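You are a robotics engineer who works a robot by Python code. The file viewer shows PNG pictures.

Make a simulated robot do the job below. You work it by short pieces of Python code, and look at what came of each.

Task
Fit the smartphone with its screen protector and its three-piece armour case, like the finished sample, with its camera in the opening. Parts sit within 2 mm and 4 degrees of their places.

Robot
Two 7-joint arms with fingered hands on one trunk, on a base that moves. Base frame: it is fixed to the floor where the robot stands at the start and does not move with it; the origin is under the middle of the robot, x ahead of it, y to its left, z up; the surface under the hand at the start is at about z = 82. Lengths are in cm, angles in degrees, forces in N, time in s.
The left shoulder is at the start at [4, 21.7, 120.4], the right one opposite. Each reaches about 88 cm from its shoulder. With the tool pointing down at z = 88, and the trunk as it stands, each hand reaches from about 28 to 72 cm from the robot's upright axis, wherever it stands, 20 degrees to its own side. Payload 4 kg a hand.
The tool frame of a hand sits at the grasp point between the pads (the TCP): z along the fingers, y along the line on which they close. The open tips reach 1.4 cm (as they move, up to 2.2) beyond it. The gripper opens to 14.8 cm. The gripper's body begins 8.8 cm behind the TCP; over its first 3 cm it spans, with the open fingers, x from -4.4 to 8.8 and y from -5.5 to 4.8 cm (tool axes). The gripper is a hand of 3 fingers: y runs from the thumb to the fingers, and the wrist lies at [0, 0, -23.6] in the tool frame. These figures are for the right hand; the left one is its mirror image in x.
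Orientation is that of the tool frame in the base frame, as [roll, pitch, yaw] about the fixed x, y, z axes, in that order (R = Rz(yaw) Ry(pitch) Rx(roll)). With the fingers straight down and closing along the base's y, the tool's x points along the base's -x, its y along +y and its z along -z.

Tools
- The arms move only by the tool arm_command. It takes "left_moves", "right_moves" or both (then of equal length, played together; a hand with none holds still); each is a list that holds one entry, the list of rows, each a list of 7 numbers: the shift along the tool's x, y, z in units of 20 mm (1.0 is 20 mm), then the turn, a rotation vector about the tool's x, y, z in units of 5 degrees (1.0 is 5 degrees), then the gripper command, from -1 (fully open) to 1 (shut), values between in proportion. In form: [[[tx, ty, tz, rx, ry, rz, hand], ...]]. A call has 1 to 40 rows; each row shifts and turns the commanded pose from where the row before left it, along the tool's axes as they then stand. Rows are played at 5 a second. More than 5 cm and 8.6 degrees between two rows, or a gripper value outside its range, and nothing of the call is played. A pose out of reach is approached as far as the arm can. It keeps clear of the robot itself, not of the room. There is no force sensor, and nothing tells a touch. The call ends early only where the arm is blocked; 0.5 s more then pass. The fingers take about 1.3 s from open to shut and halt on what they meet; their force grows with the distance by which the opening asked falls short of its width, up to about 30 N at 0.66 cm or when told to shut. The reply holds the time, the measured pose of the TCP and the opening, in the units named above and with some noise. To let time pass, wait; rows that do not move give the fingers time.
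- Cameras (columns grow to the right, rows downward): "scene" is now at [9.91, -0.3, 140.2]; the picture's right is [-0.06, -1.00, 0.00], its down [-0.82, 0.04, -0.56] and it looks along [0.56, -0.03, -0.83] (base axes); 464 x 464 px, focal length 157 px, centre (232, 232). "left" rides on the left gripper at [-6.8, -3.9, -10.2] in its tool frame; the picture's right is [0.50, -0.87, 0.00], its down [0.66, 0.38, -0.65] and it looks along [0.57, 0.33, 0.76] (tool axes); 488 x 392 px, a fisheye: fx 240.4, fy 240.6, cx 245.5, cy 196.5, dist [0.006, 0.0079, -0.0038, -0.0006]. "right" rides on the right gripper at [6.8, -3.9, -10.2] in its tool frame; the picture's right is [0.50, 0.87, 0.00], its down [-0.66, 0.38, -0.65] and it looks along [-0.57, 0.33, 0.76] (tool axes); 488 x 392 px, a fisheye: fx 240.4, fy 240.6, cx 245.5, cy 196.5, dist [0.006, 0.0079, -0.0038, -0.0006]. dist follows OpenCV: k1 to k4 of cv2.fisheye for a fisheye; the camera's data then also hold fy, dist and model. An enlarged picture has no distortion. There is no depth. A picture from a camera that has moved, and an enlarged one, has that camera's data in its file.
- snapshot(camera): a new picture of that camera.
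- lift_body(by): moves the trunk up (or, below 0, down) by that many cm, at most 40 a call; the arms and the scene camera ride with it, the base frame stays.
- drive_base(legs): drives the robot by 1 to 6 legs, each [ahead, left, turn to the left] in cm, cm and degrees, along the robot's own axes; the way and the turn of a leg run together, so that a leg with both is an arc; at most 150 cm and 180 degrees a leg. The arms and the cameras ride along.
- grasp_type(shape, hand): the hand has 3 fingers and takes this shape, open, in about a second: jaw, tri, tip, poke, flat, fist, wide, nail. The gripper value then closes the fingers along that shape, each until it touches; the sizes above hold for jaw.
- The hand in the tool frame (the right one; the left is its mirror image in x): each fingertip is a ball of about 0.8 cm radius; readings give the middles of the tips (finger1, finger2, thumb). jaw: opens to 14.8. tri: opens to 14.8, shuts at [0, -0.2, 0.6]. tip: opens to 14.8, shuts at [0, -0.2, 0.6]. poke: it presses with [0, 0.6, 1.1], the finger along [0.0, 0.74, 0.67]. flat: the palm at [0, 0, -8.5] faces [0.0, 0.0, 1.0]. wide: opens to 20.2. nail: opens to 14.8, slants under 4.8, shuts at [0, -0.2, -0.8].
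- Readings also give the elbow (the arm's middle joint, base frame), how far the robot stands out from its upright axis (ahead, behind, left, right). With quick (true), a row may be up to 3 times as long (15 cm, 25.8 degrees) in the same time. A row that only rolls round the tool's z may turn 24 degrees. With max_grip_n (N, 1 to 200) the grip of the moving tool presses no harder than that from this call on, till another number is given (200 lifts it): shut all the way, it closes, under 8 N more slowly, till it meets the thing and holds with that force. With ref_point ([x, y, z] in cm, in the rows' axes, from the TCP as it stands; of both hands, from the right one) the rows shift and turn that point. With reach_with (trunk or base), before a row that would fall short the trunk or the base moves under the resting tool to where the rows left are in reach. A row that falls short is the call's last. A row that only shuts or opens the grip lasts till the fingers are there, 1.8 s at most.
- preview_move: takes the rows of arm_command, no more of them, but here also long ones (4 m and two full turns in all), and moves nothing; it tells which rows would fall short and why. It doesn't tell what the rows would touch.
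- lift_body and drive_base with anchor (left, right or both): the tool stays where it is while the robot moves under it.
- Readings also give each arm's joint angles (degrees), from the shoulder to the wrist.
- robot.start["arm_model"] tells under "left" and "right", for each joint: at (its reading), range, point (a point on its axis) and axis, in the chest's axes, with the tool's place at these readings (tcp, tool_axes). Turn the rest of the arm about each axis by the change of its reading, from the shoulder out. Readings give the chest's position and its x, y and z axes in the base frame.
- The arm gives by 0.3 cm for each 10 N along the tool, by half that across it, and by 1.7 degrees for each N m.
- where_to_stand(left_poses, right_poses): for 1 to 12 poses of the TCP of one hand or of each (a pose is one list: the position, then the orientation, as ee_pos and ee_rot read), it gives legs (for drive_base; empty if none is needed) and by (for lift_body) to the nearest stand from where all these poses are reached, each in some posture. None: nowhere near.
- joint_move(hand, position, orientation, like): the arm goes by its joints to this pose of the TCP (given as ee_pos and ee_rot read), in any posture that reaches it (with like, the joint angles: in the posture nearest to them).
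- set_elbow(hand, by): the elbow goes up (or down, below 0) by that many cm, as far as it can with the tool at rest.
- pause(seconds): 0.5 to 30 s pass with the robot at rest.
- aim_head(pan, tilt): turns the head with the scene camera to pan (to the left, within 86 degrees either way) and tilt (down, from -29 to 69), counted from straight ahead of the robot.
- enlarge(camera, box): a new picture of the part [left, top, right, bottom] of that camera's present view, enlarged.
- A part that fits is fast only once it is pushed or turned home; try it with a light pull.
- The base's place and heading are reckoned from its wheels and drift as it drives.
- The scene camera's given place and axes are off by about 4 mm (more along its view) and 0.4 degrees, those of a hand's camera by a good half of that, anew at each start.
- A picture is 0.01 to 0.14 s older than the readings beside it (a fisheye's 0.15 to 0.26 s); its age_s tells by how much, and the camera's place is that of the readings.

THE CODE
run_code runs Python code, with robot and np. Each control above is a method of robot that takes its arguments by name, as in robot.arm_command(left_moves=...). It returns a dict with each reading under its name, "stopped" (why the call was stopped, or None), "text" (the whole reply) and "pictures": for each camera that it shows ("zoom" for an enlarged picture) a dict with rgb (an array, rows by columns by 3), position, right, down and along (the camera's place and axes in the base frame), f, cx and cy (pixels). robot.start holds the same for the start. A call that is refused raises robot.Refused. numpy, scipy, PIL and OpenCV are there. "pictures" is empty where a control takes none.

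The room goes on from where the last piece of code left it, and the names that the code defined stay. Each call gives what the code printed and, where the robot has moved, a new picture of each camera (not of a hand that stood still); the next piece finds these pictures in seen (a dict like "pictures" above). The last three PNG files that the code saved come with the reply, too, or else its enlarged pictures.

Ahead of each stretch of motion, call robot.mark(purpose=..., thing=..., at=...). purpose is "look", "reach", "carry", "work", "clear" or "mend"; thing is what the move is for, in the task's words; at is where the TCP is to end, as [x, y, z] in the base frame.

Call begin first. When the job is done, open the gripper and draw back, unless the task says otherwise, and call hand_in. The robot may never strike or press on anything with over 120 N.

Request:
begin()

```text
The code runs in /workdir/runs/start0.
clock: 0.0
left_ee_pos: [55.65, 29.89, 112.35]
left_ee_rot: [-180.0, -0.1, -180.0]
left_opening: 14.77
left_shape: jaw
left_fingertips: [[-7.07, 4.09, 0.6], [7.07, 4.11, 0.62], [0.0, -8.22, 0.69]]
left_joint angles: [119.4, 40.1, -112.5, 78.1, -104.8, 112.4, -92.8]
left_elbow: [30.27, 43.26, 133.85]
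right_ee_pos: [44.26, -9.16, 115.0]
right_ee_rot: [180.0, -0.1, 179.8]
right_opening: 14.79
right_shape: jaw
right_fingertips: [[7.12, 4.1, 0.66], [-7.12, 4.1, 0.6], [-0.04, -8.22, 0.6]]
right_joint angles: [111.2, 26.6, -84.7, 102.3, -111.5, 124.2, 125.3]
right_elbow: [35.74, -35.29, 132.71]
trunk travel left (down, up): [-37.5, 13.1]
robot x, y, heading: [0.39, -0.19, -0.1]
stands out: [65.1, 27.6, 50.9, 41.4]
chest position: [0.59, 0.06, 120.37]
chest axes: [[1.0, 0.0, -0.0048], [0.0, 1.0, -0.0007], [0.0048, 0.0007, 1.0]]
head pan, tilt: [-3.2, 55.3]
at 0 s; pictures: scene, right, left
```

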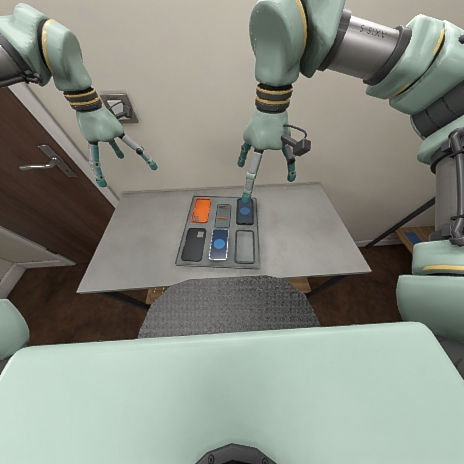

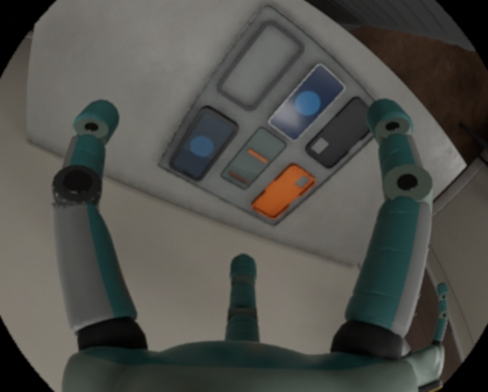

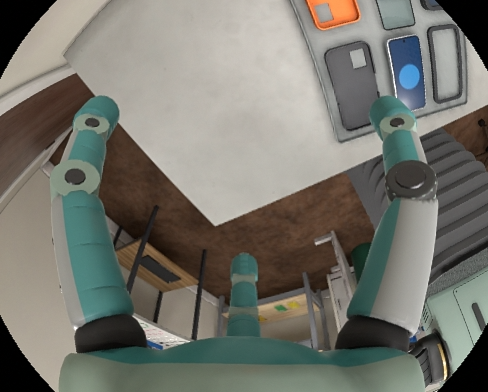

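```python
from PIL import Image
import json
print(robot.start.keys())
for k,v in robot.start.items():
    if k not in('pictures','text'): print(k, v)
for c,p in robot.start['pictures'].items():
    print(c,{k:v for k,v in p.items() if k!='rgb'})
r=robot.enlarge(camera='scene',box=[170,185,270,285])
p=r['pictures']['zoom']; print({k:v for k,v in p.items() if k!='rgb'}, p['rgb'].shape)
```

```text
dict_keys(['stopped', 'text', 'clock', 'left_ee_pos', 'left_ee_rot', 'left_opening', 'left_shape', 'left_fingertips', 'left_joint angles', 'left_elbow', 'right_ee_pos', 'right_ee_rot', 'right_opening', 'right_shape', 'right_fingertips', 'right_joint angles', 'right_elbow', 'trunk travel left (down, up)', 'robot x, y, heading', 'stands out', 'chest position', 'chest axes', 'head pan, tilt', 'pictures', 'arm_model'])
stopped None
clock 0.0
left_ee_pos [55.65, 29.89, 112.35]
left_ee_rot [-180.0, -0.1, -180.0]
left_opening 14.77
left_shape jaw
left_fingertips [[-7.07, 4.09, 0.6], [7.07, 4.11, 0.62], [0.0, -8.22, 0.69]]
left_joint angles [119.4, 40.1, -112.5, 78.1, -104.8, 112.4, -92.8]
left_elbow [30.27, 43.26, 133.85]
right_ee_pos [44.26, -9.16, 115.0]
right_ee_rot [180.0, -0.1, 179.8]
right_opening 14.79
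right_shape jaw
right_fingertips [[7.12, 4.1, 0.66], [-7.12, 4.1, 0.6], [-0.04, -8.22, 0.6]]
right_joint angles [111.2, 26.6, -84.7, 102.3, -111.5, 124.2, 125.3]
right_elbow [35.74, -35.29, 132.71]
trunk travel left (down, up) [-37.5, 13.1]
robot x, y, heading [0.39, -0.19, -0.1]
stands out [65.1, 27.6, 50.9, 41.4]
chest position [0.59, 0.06, 120.37]
chest axes [[1.0, 0.0, -0.0048], [0.0, 1.0, -0.0007], [0.0048, 0.0007, 1.0]]
head pan, tilt [-3.2, 55.3]
arm_model {'left': {'at': [119.43, 40.14, -112.47, 78.08, -104.77, 112.35, -92.78], 'range': [[-66.0, 170.0], [-23.0, 147.0], [-147.0, 147.0], [2.0, 144.0], [-164.0, 164.0], [-164.0, 164.0], [-172.0, 172.0]], 'point': [[3.42, 14.56, 0.11], [3.42, 21.57, 0.11], [10.7, 28.63, 4.27], [29.8, 42.98, 13.86], [38.68, 40.35, 15.37], [54.33, 29.81, 16.16], [54.38, 29.81, 10.66]], 'axis': [[0.0, -1.0, -0.0007], [-0.4956, -0.0006, 0.8686], [-0.664, -0.6443, -0.3793], [0.2439, 0.2929, -0.9245], [-0.8287, 0.5582, -0.0418], [-0.0465, 0.8646, 0.5004], [-0.0087, -0.0007, 1.0]], 'slides': [False, False, False, False, False, False, False], 'tcp': [54.54, 29.83, -7.41], 'tool_axes': [[-1.0, -0.0001, -0.0087], [-0.0001, 1.0, 0.0007], [0.0087, 0.0007, -1.0]]}, 'right': {'at': [111.2, 26.56, -84.69, 102.35, -111.52, 124.15, 125.34], 'range': [[-66.0, 170.0], [-23.0, 147.0], [-147.0, 147.0], [2.0, 144.0], [-164.0, 164.0], [-164.0, 164.0], [-172.0, 172.0]], 'point': [[3.42, -14.72, 0.09], [3.42, -21.74, 0.08], [12.54, -26.64, 3.67], [34.97, -35.4, 12.78], [39.38, -27.56, 15.45], [43.04, -9.32, 18.74], [43.08, -9.31, 13.24]], 'axis': [[0.0, -1.0, -0.0007], [0.366, 0.0006, -0.9306], [0.8324, -0.4473, 0.3271], [-0.403, -0.0835, 0.9114], [0.1936, 0.9655, 0.174], [-0.4958, 0.708, -0.5028], [0.0079, 0.0018, -1.0]], 'slides': [False, False, False, False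, False, False, False], 'tcp': [43.22, -9.28, -4.83], 'tool_axes': [[-1.0, 0.0015, -0.0079], [0.0015, 1.0, 0.0018], [0.0079, 0.0018, -1.0]]}}
scene {'position': array([  9.91,  -0.3 , 140.2 ]), 'right': array([-0.055 , -0.9985,  0.001 ]), 'down': array([-0.8239,  0.0449, -0.565 ]), 'along': array([ 0.5641, -0.0319, -0.8251]), 'f': 157.4, 'cx': 232.0, 'cy': 232.0, 'age_s': 0.123}
right {'position': array([ 37.56, -12.99, 125.22]), 'right': array([-4.983e-01,  8.670e-01,  7.000e-04]), 'down': array([0.6571, 0.3772, 0.6526]), 'along': array([ 0.5656,  0.3255, -0.7577]), 'f': 240.4, 'cx': 245.5, 'cy': 196.5, 'fy': 240.6, 'dist': array([ 0.006 ,  0.0079, -0.0038, -0.0006]), 'model': 'fisheye', 'age_s': 0.234}
left {'position': array([ 62.43,  26.09, 122.55]), 'right': array([-5.006e-01, -8.657e-01,  6.000e-04]), 'down': array([-0.6547,  0.3791,  0.654 ]), 'along': array([-0.5662,  0.327 , -0.7566]), 'f': 240.4, 'cx': 245.5, 'cy': 196.5, 'fy': 240.6, 'dist': array([ 0.006 ,  0.0079, -0.0038, -0.0006]), 'model': 'fisheye', 'age_s': 0.222}
{'position': array([  9.91,  -0.3 , 140.2 ]), 'right': array([-0.055 , -0.9985,  0.001 ]), 'down': array([-0.8239,  0.0449, -0.565 ]), 'along': array([ 0.5641, -0.0319, -0.8251]), 'f': 730.5, 'cx': 287.7, 'cy': 218.1, 'age_s': 0.123} (464, 464, 3)
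at 0 s; pictures: 002_zoom.png
```

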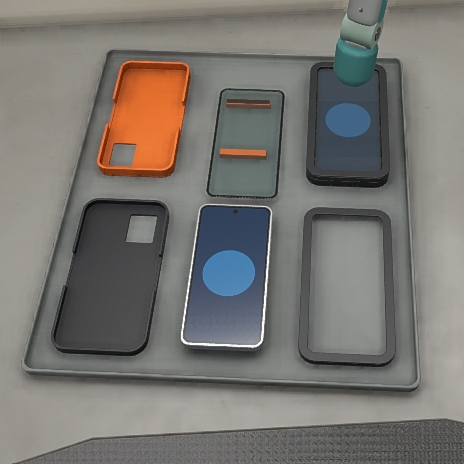

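```python
def zoom(cam,box,name=None,up=2):
    r=robot.enlarge(camera=cam,box=box)
    p=r['pictures']['zoom']
    if name:
        im=Image.fromarray(p['rgb']); im=im.resize((im.width*up,im.height*up),Image.LANCZOS); im.save(name)
    return p
z1=zoom('scene',[186,192,220,226],'a.png')
z2=zoom('scene',[208,198,242,232],'b.png')
z3=zoom('scene',[229,194,263,228],'c.png')
print(z1['f'])
```

```text
2148.6
at 0 s; pictures: a.png, b.png, c.png
```

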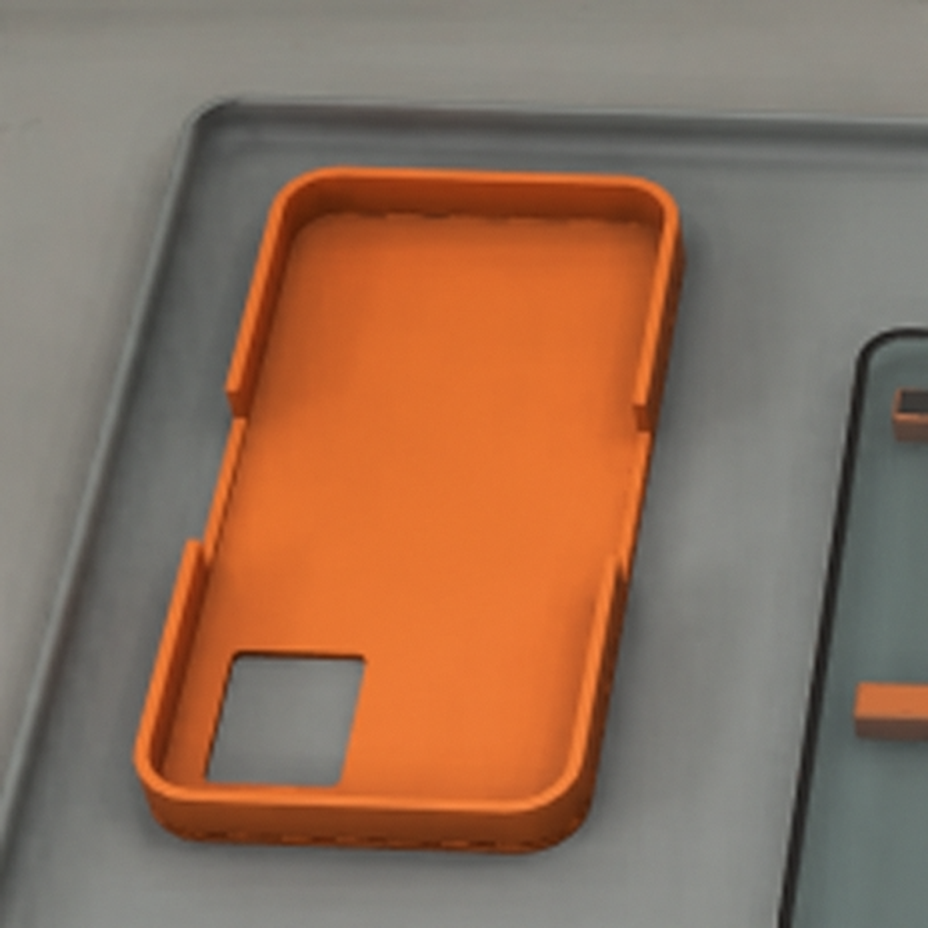

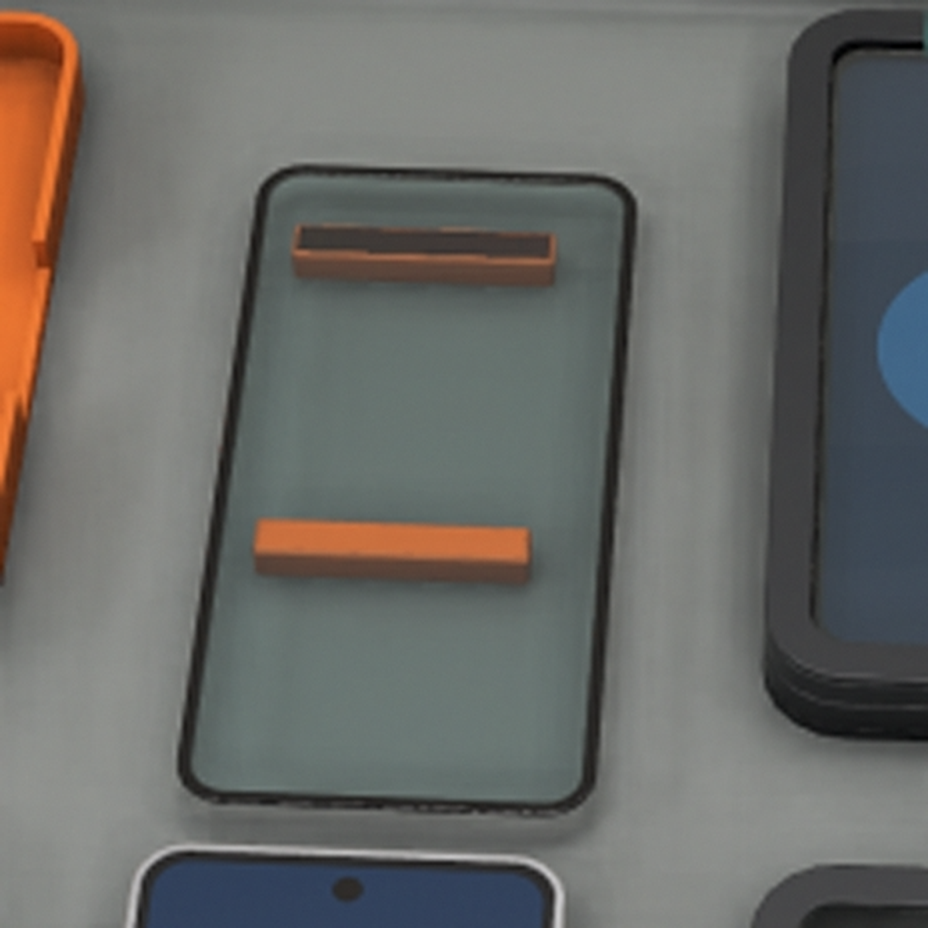

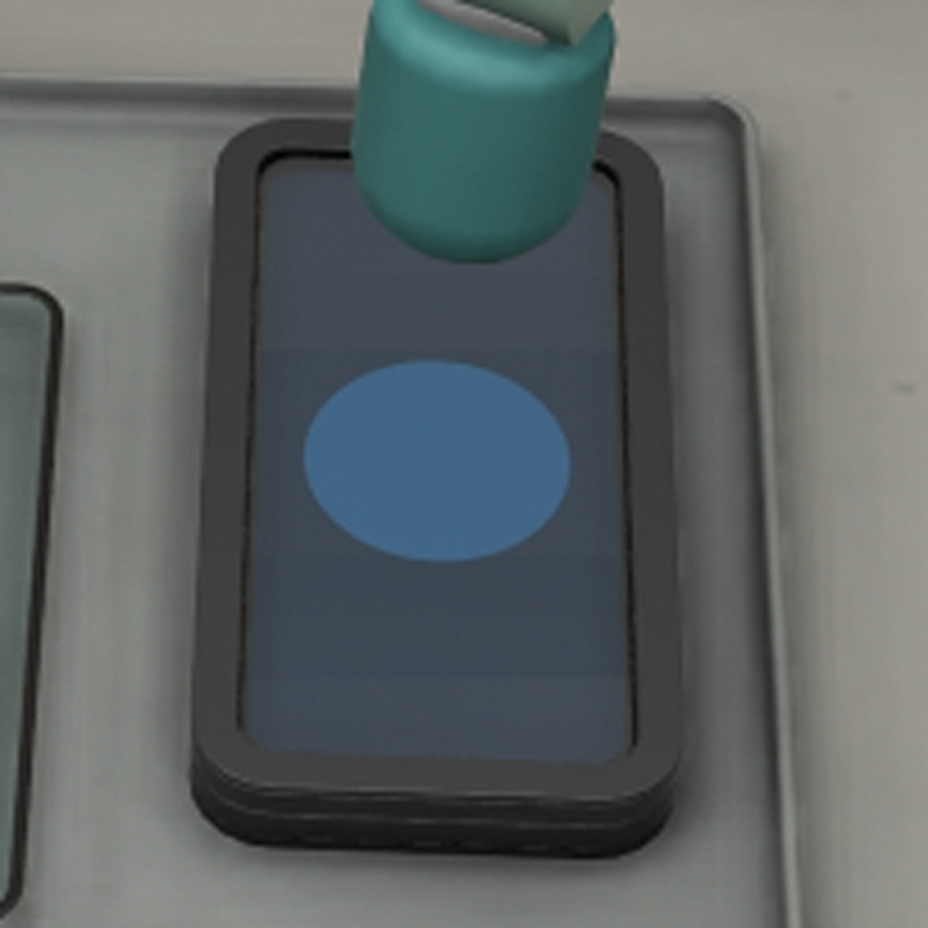

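```python
z4=zoom('scene',[174,224,214,264],'a.png')
z5=zoom('scene',[200,224,240,264],'b.png')
z6=zoom('scene',[225,226,265,266],'c.png')
```

```text
at 0 s; pictures: a.png, b.png, c.png
```

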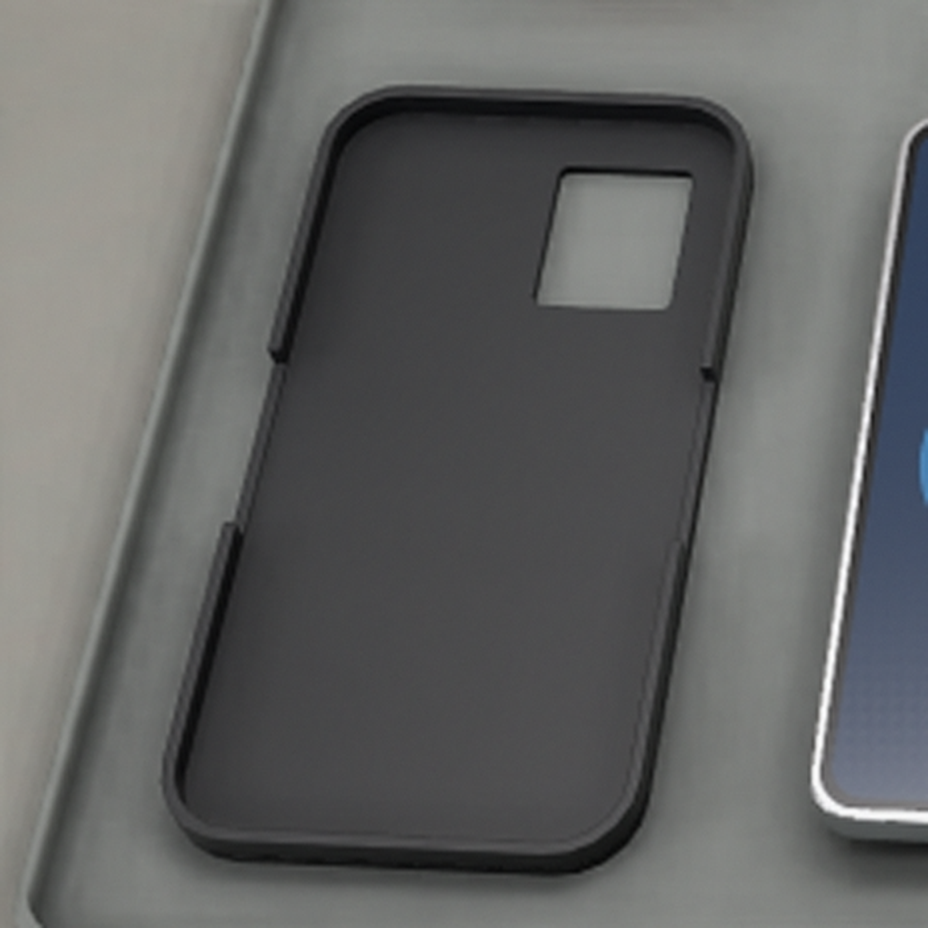

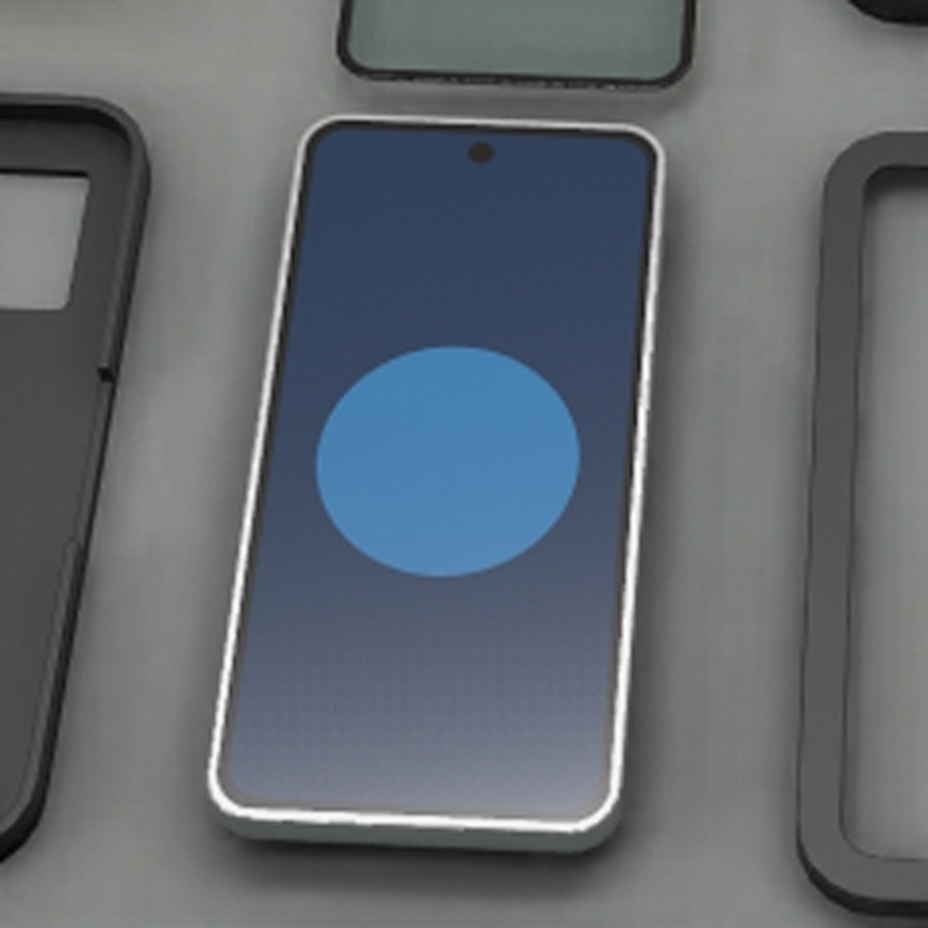

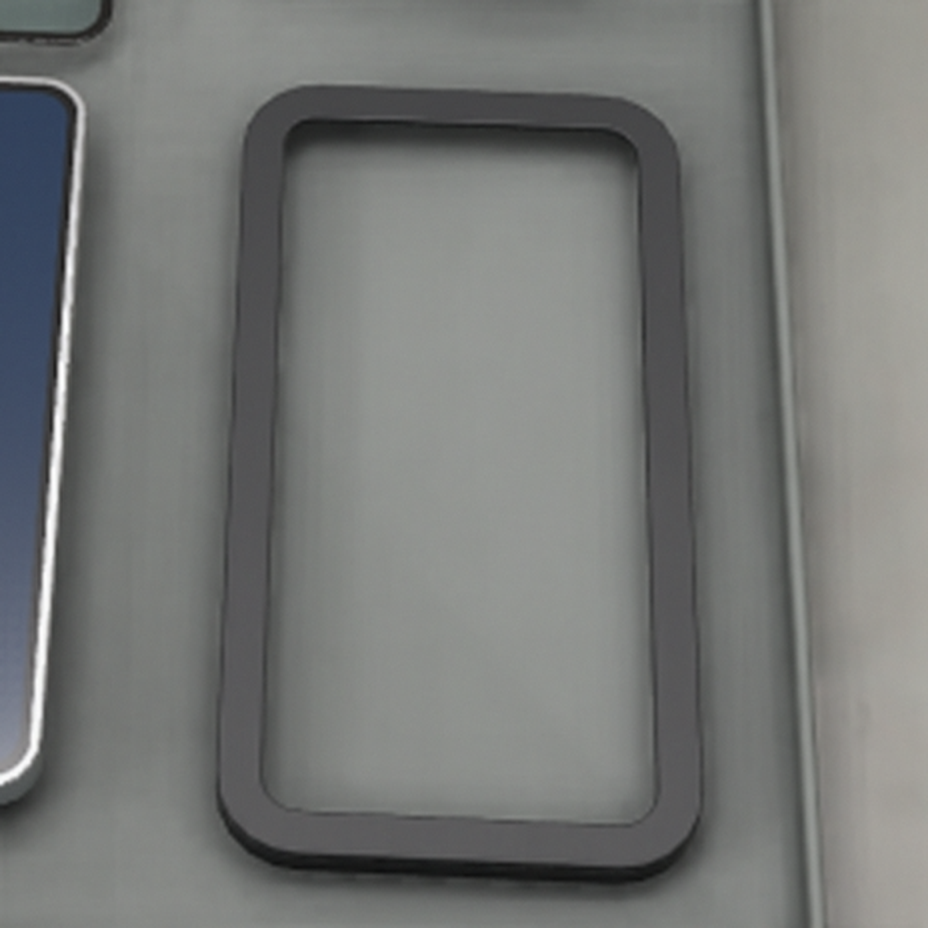

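```python
zr1=zoom('right',[215,120,295,200],'a.png')
zr2=zoom('right',[160,100,250,190],'b.png')
zr3=zoom('right',[245,150,325,230],'c.png')
print({k:v for k,v in zr1.items() if k!='rgb'}, zr1['rgb'].shape)
```

```text
{'position': array([ 37.56, -12.99, 125.22]), 'right': array([-4.983e-01,  8.670e-01,  7.000e-04]), 'down': array([0.6571, 0.3772, 0.6526]), 'along': array([ 0.5656,  0.3255, -0.7577]), 'f': 1400.4, 'cx': 184.9, 'cy': 466.8, 'age_s': 0.234} (488, 488, 3)
at 0 s; pictures: a.png, b.png, c.png
```

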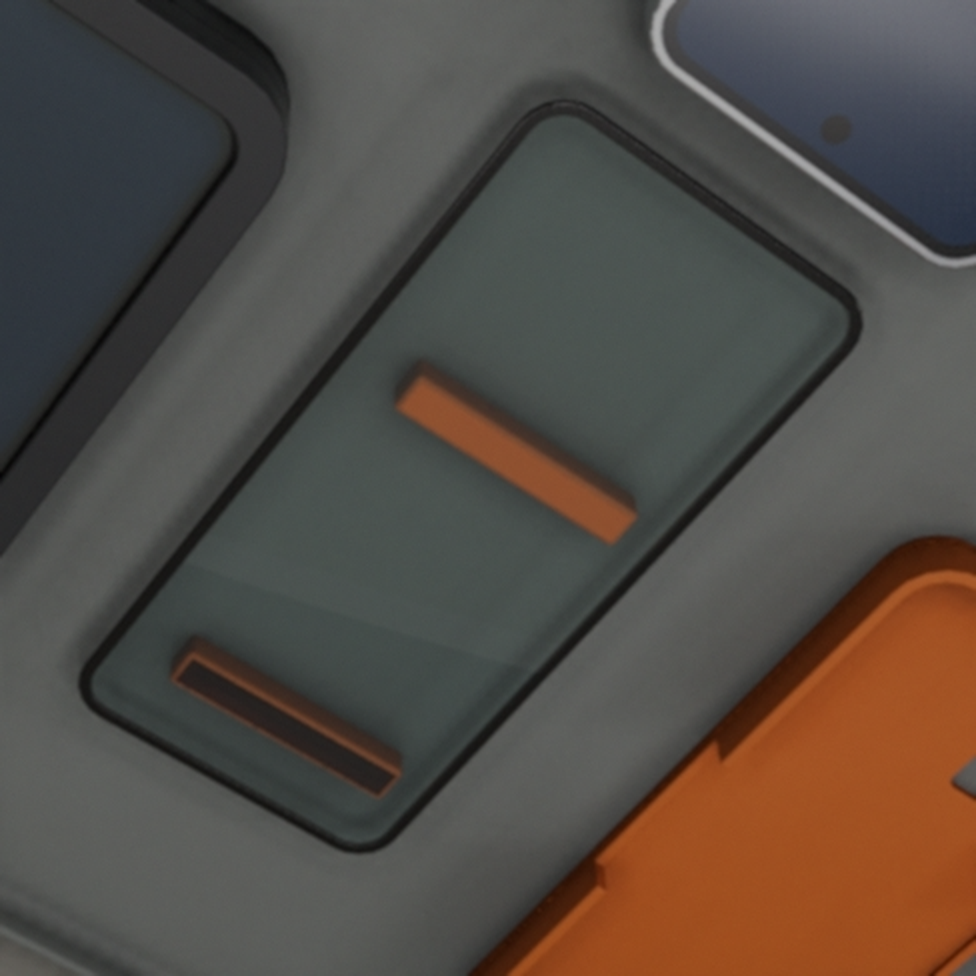

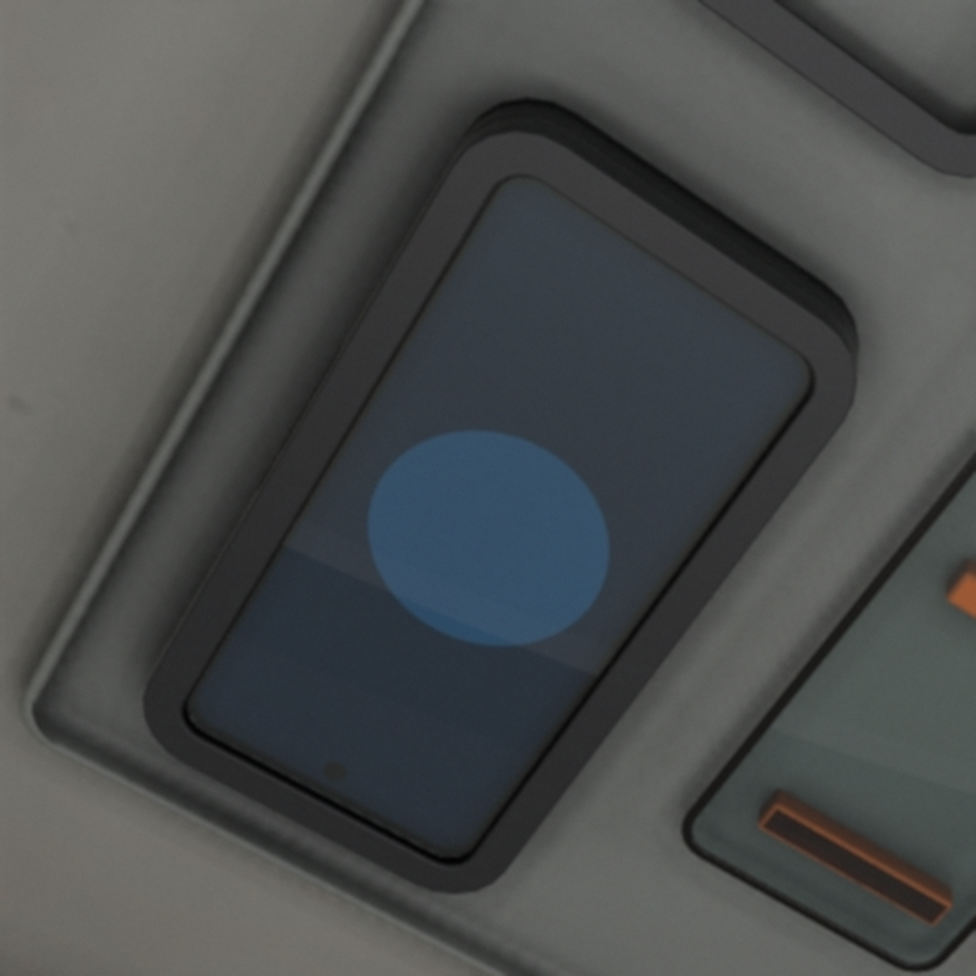

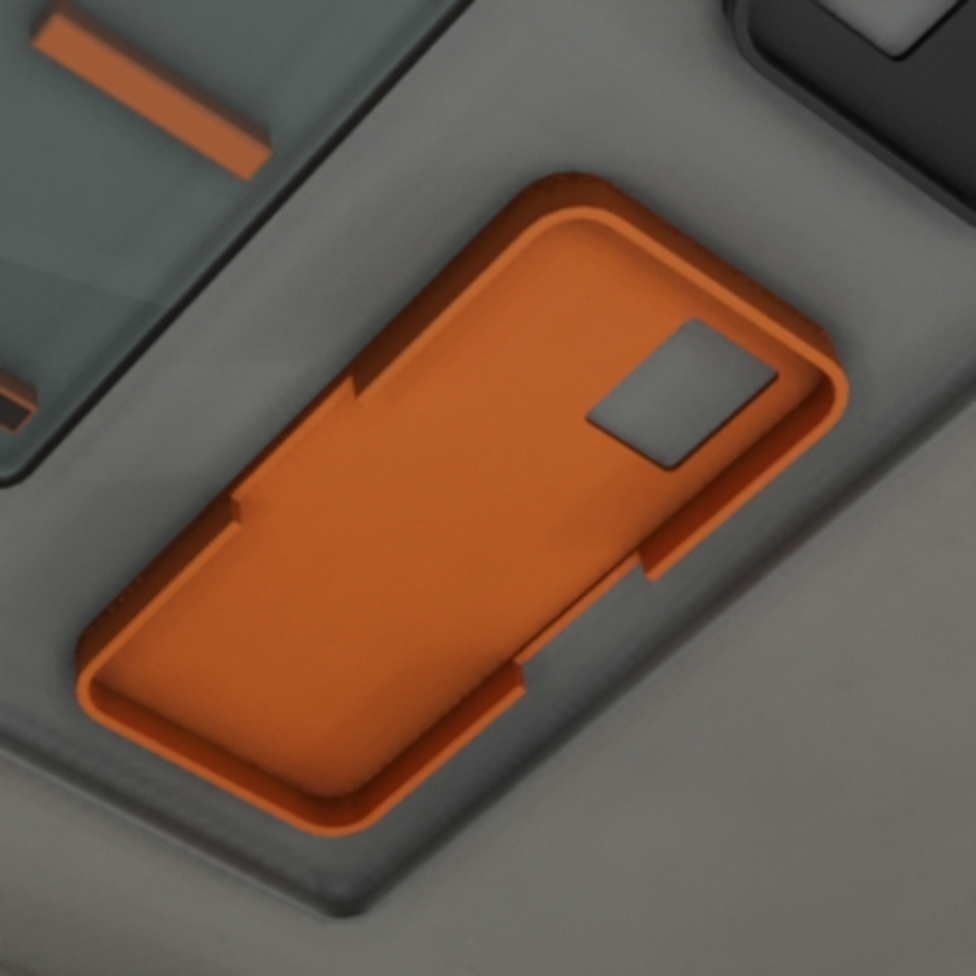

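```python
zl1=zoom('left',[315,30,405,140],'a.png')
zl2=zoom('left',[375,20,470,115],'b.png')
zr4=zoom('right',[210,10,380,180],'c.png')
print({k:v for k,v in zl1.items() if k!='rgb'}, zl1['rgb'].shape)
```

```text
{'position': array([ 62.43,  26.09, 122.55]), 'right': array([-5.006e-01, -8.657e-01,  6.000e-04]), 'down': array([-0.6547,  0.3791,  0.654 ]), 'along': array([-0.5662,  0.327 , -0.7566]), 'f': 638.7, 'cx': -162.3, 'cy': 645.0, 'age_s': 0.222} (488, 488, 3)
at 0 s; pictures: a.png, b.png, c.png
```

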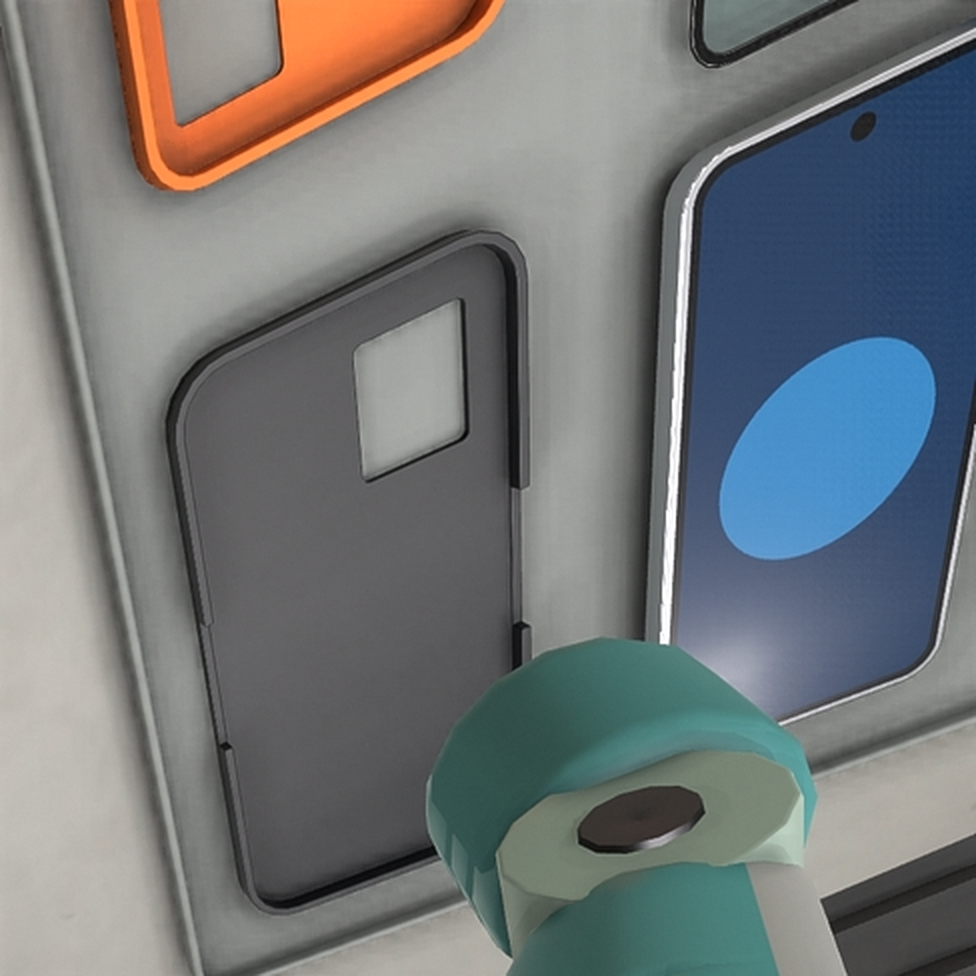

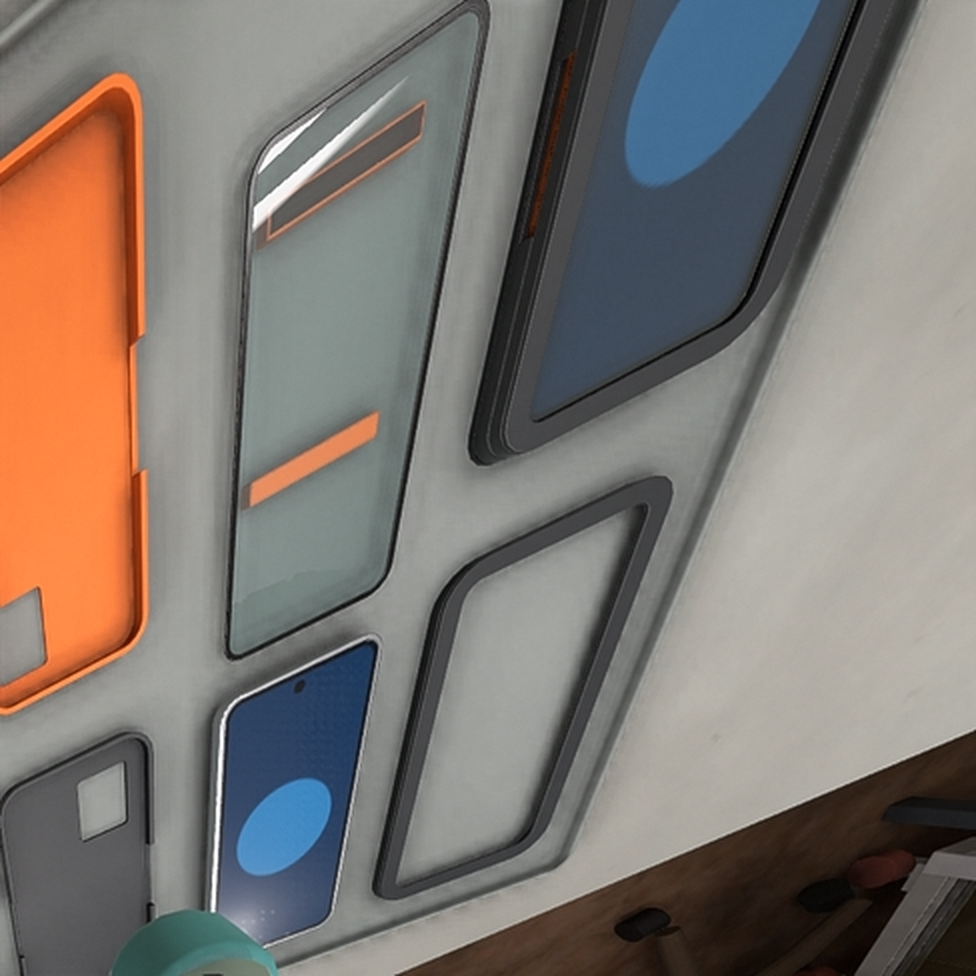

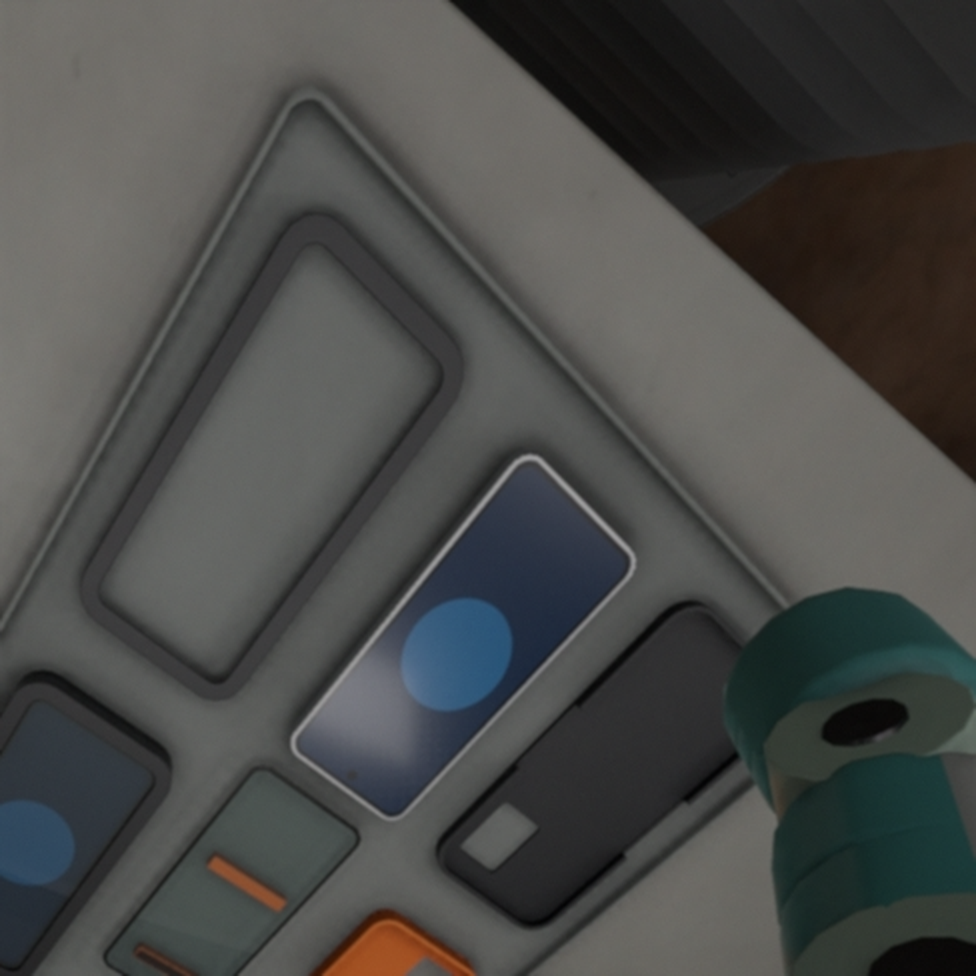

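```python
import cv2
from scipy.spatial.transform import Rotation as Rot
from scipy.optimize import least_squares
np.set_printoptions(precision=3,suppress=True,linewidth=150)
def Rcam(p):
    M=np.array([p['right'],p['down'],p['along']],float).T
    U,_,Vt=np.linalg.svd(M); return U@Vt
def ray(p,u,v,up=1):
    u=(u+0.5)/up-0.5; v=(v+0.5)/up-0.5
    d=Rcam(p)@np.array([(u-p['cx'])/p['f'],(v-p['cy'])/p['f'],1]); return np.array(p['position'],float),d/np.linalg.norm(d)
def tri(rs):
    A=np.zeros((3,3));b=np.zeros(3)
    for o,d in rs:
        M=np.eye(3)-np.outer(d,d);A+=M;b+=M@o
    x=np.linalg.solve(A,b)
    return x,[round(float(np.linalg.norm(np.cross(x-o,d))),2) for o,d in rs]
def onz(r,z):
    o,d=r; return o+d*(z-o[2])/d[2]
for n,a,b in [('lin hole fl',(233,652),(671,471)),('fr',(368,657),(585,416)),('nr',(340,787),(692,315)),('nl',(205,782),(779,375))]:
    print(n,*tri([ray(z1,*a,2),ray(zr3,*b,2)]))
print('selfie',*tri([ray(z5,481,153,2),ray(zr1,836,129,2),ray(zl1,863,126,2)]))
print('selfie',*tri([ray(zr1,836,129,2),ray(zl1,863,126,2)]))
print('shell hole fl',*tri([ray(z4,561,168,2),ray(zl1,353,346,2),ray(zr4,495,872,2)]))
print('shell hole fr',*tri([ray(z4,696,172,2),ray(zl1,464,296,2),ray(zr4,460,846,2)]))
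print('shell hole nr',*tri([ray(z4,669,311,2),ray(zl1,469,437,2),ray(zr4,505,801,2)]))
print('shell hole nl',*tri([ray(z4,533,306,2),ray(zl1,364,485,2),ray(zr4,539,828,2)]))
print('bar near, far-left',*tri([ray(z2,258,519,2),ray(zr1,612,544,2),ray(zl2,250,485,2)]))
print('bar near, far-right',*tri([ray(z2,530,529,2),ray(zr1,396,406,2),ray(zl2,377,411,2)]))
print('bar far, far-left',*tri([ray(z2,296,226,2),ray(zr1,381,798,2),ray(zl2,269,218,2)]))
print('bar far, far-right',*tri([ray(z2,555,233,2),ray(zr1,173,679,2),ray(zl2,425,101,2)]))
```

```text
lin hole fl [60.515 15.23  82.131] [0.47, 0.47]
fr [60.188 12.833 82.248] [0.49, 0.49]
nr [57.347 13.166 82.143] [0.49, 0.49]
nl [57.62  15.51  82.122] [0.5, 0.5]
selfie [50.015  2.569 83.771] [0.44, 0.47, 0.08]
selfie [50.205  2.722 84.257] [0.1, 0.1]
shell hole fl [51.162 12.788 82.388] [0.45, 0.05, 0.46]
shell hole fr [50.869 10.184 82.426] [0.43, 0.03, 0.45]
shell hole nr [47.732 10.518 82.432] [0.44, 0.08, 0.48]
shell hole nl [47.997 13.085 82.393] [0.43, 0.1, 0.48]
bar near, far-left [58.628  4.069 82.838] [0.46, 0.47, 0.05]
bar near, far-right [58.167 -0.648 82.812] [0.45, 0.46, 0.07]
bar far, far-left [65.464  3.337 82.966] [0.47, 0.5, 0.04]
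bar far, far-right [65.137 -1.372 82.862] [0.48, 0.45, 0.1]
at 0 s; pictures: none, as the robot has not moved
```

```python
f1=zoom('scene',[228,118,318,208],'a.png')
f2=zoom('scene',[78,108,168,198],'b.png')
f3=zoom('left',[200,240,290,330],'c.png')
```

```text
at 0 s; pictures: a.png, b.png, c.png
```

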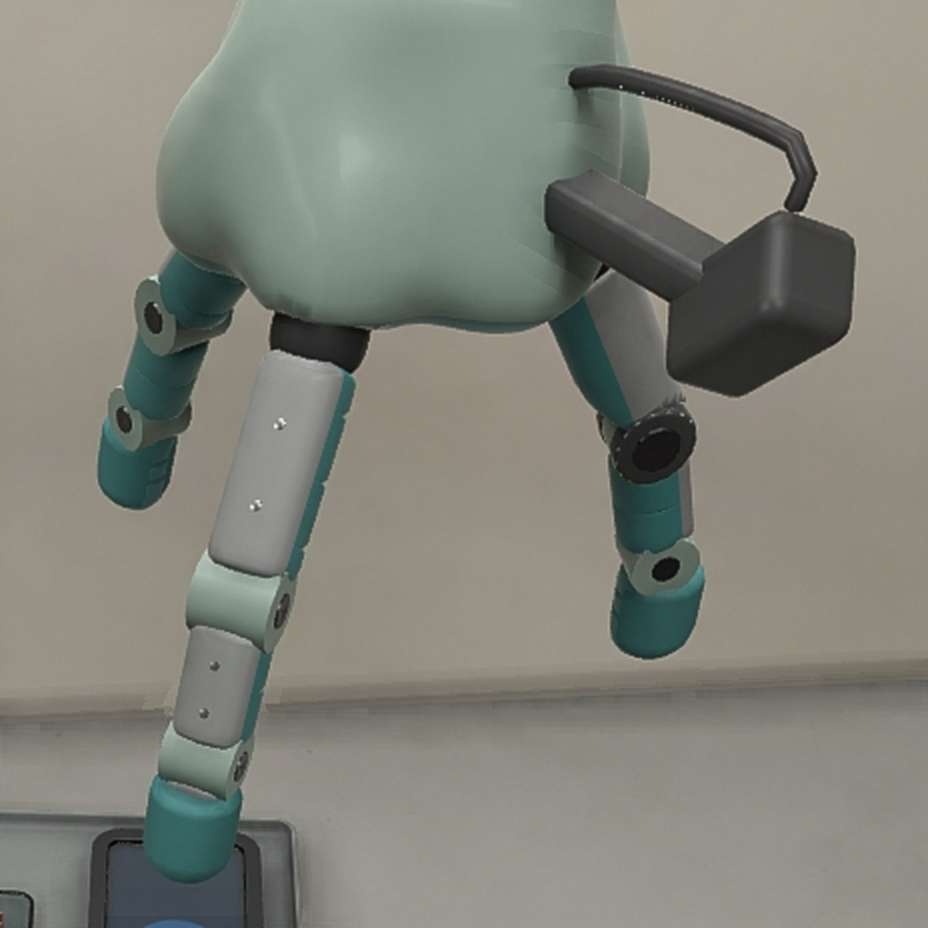

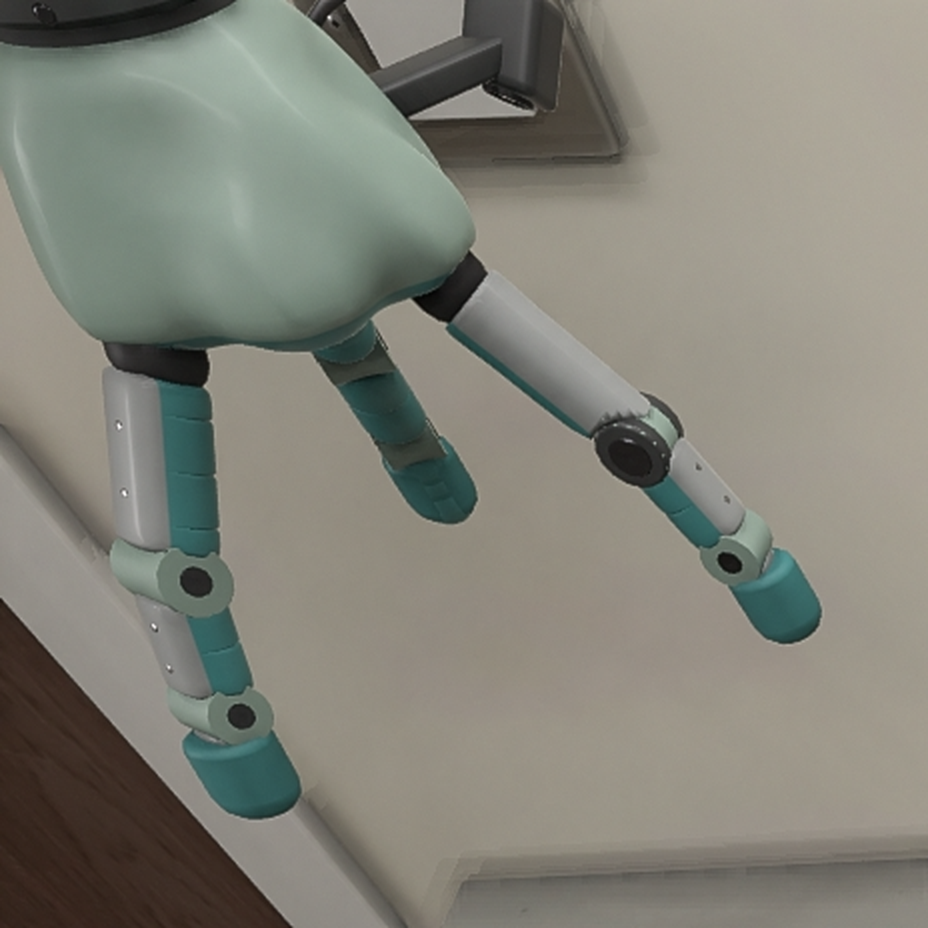

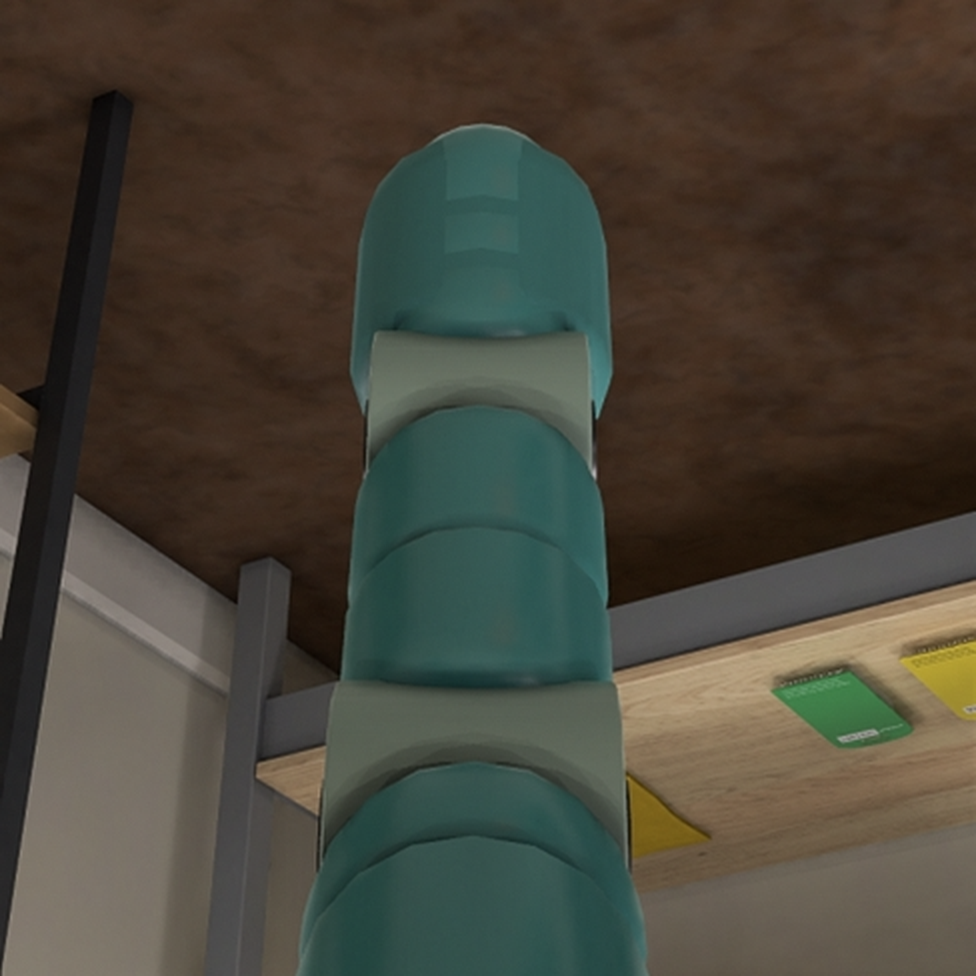

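```python
CORR={'scene':np.zeros(6),'right':np.zeros(6),'left':np.zeros(6)}  # rotvec(rad), shift(cm) in camera axes
def campose(v,corr=None):
    c=CORR[v['cam']] if corr is None else corr
    R=v['R']; return R@Rot.from_rotvec(c[:3]).as_matrix(), v['pos']+R@c[3:]
def mkview(p,cam):
    v=dict(cam=cam,rgb=p['rgb'],R=Rcam(p),pos=np.array(p['position'],float),f=p['f'],fy=p.get('fy',p['f']),cx=p['cx'],cy=p['cy'],dist=p.get('dist'))
    return v
def proj(v,P,corr=None):
    R,o=campose(v,corr); Q=(np.asarray(P,float)-o)@R
    x=Q[...,0]/Q[...,2]; y=Q[...,1]/Q[...,2]
    if v['dist'] is not None:
        rr=np.hypot(Q[...,0],Q[...,1])+1e-12; th=np.arctan2(rr,Q[...,2]); k=v['dist']
        td=th*(1+k[0]*th**2+k[1]*th**4+k[2]*th**6+k[3]*th**8); x=Q[...,0]/rr*td; y=Q[...,1]/rr*td
    return np.stack([v['f']*x+v['cx'],v['fy']*y+v['cy']],-1)
def vray(v,u,w,up=1):
    u=(u+0.5)/up-0.5; w=(w+0.5)/up-0.5
    R,o=campose(v); x=(u-v['cx'])/v['f']; y=(w-v['cy'])/v['fy']
    if v['dist'] is not None:
        q=cv2.fisheye.undistortPoints(np.array([[[x,y]]],float),np.eye(3),np.array(v['dist'],float))[0,0]; x,y=q
    d=R@np.array([x,y,1]); return o,d/np.linalg.norm(d)
def zv(cam,box):
    r=robot.enlarge(camera=cam,box=[int(round(b)) for b in box]); return mkview(r['pictures']['zoom'],cam)
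def snap(cam):
    r=robot.snapshot(camera=cam); return mkview(r['pictures'][cam],cam)
def rect(v,x0,x1,y0,y1,z,s=40):
    xs=np.arange(x1,x0,-1/s); ys=np.arange(y1,y0,-1/s)
    X,Y=np.meshgrid(xs,ys,indexing='ij'); uv=proj(v,np.stack([X,Y,np.full_like(X,z)],-1)).astype(np.float32)
    return cv2.remap(v['rgb'],uv[...,0],uv[...,1],cv2.INTER_CUBIC)
S0=[zv('scene',b) for b in ([173,222,223,272],[215,222,265,272],[183,188,233,238],[213,188,263,238])]
Sall=zv('scene',[174,190,264,280])
Rall=zv('right',[160,10,380,230])
a=rect(Sall,33,73,-16,22,83,24); b=rect(Rall,33,73,-16,22,83,24)
b=np.clip(b*1.5,0,255).astype(np.uint8)
Image.fromarray(a).save('a.png');Image.fromarray(b).save('b.png')
```

```text
at 0 s; pictures: a.png, b.png
```

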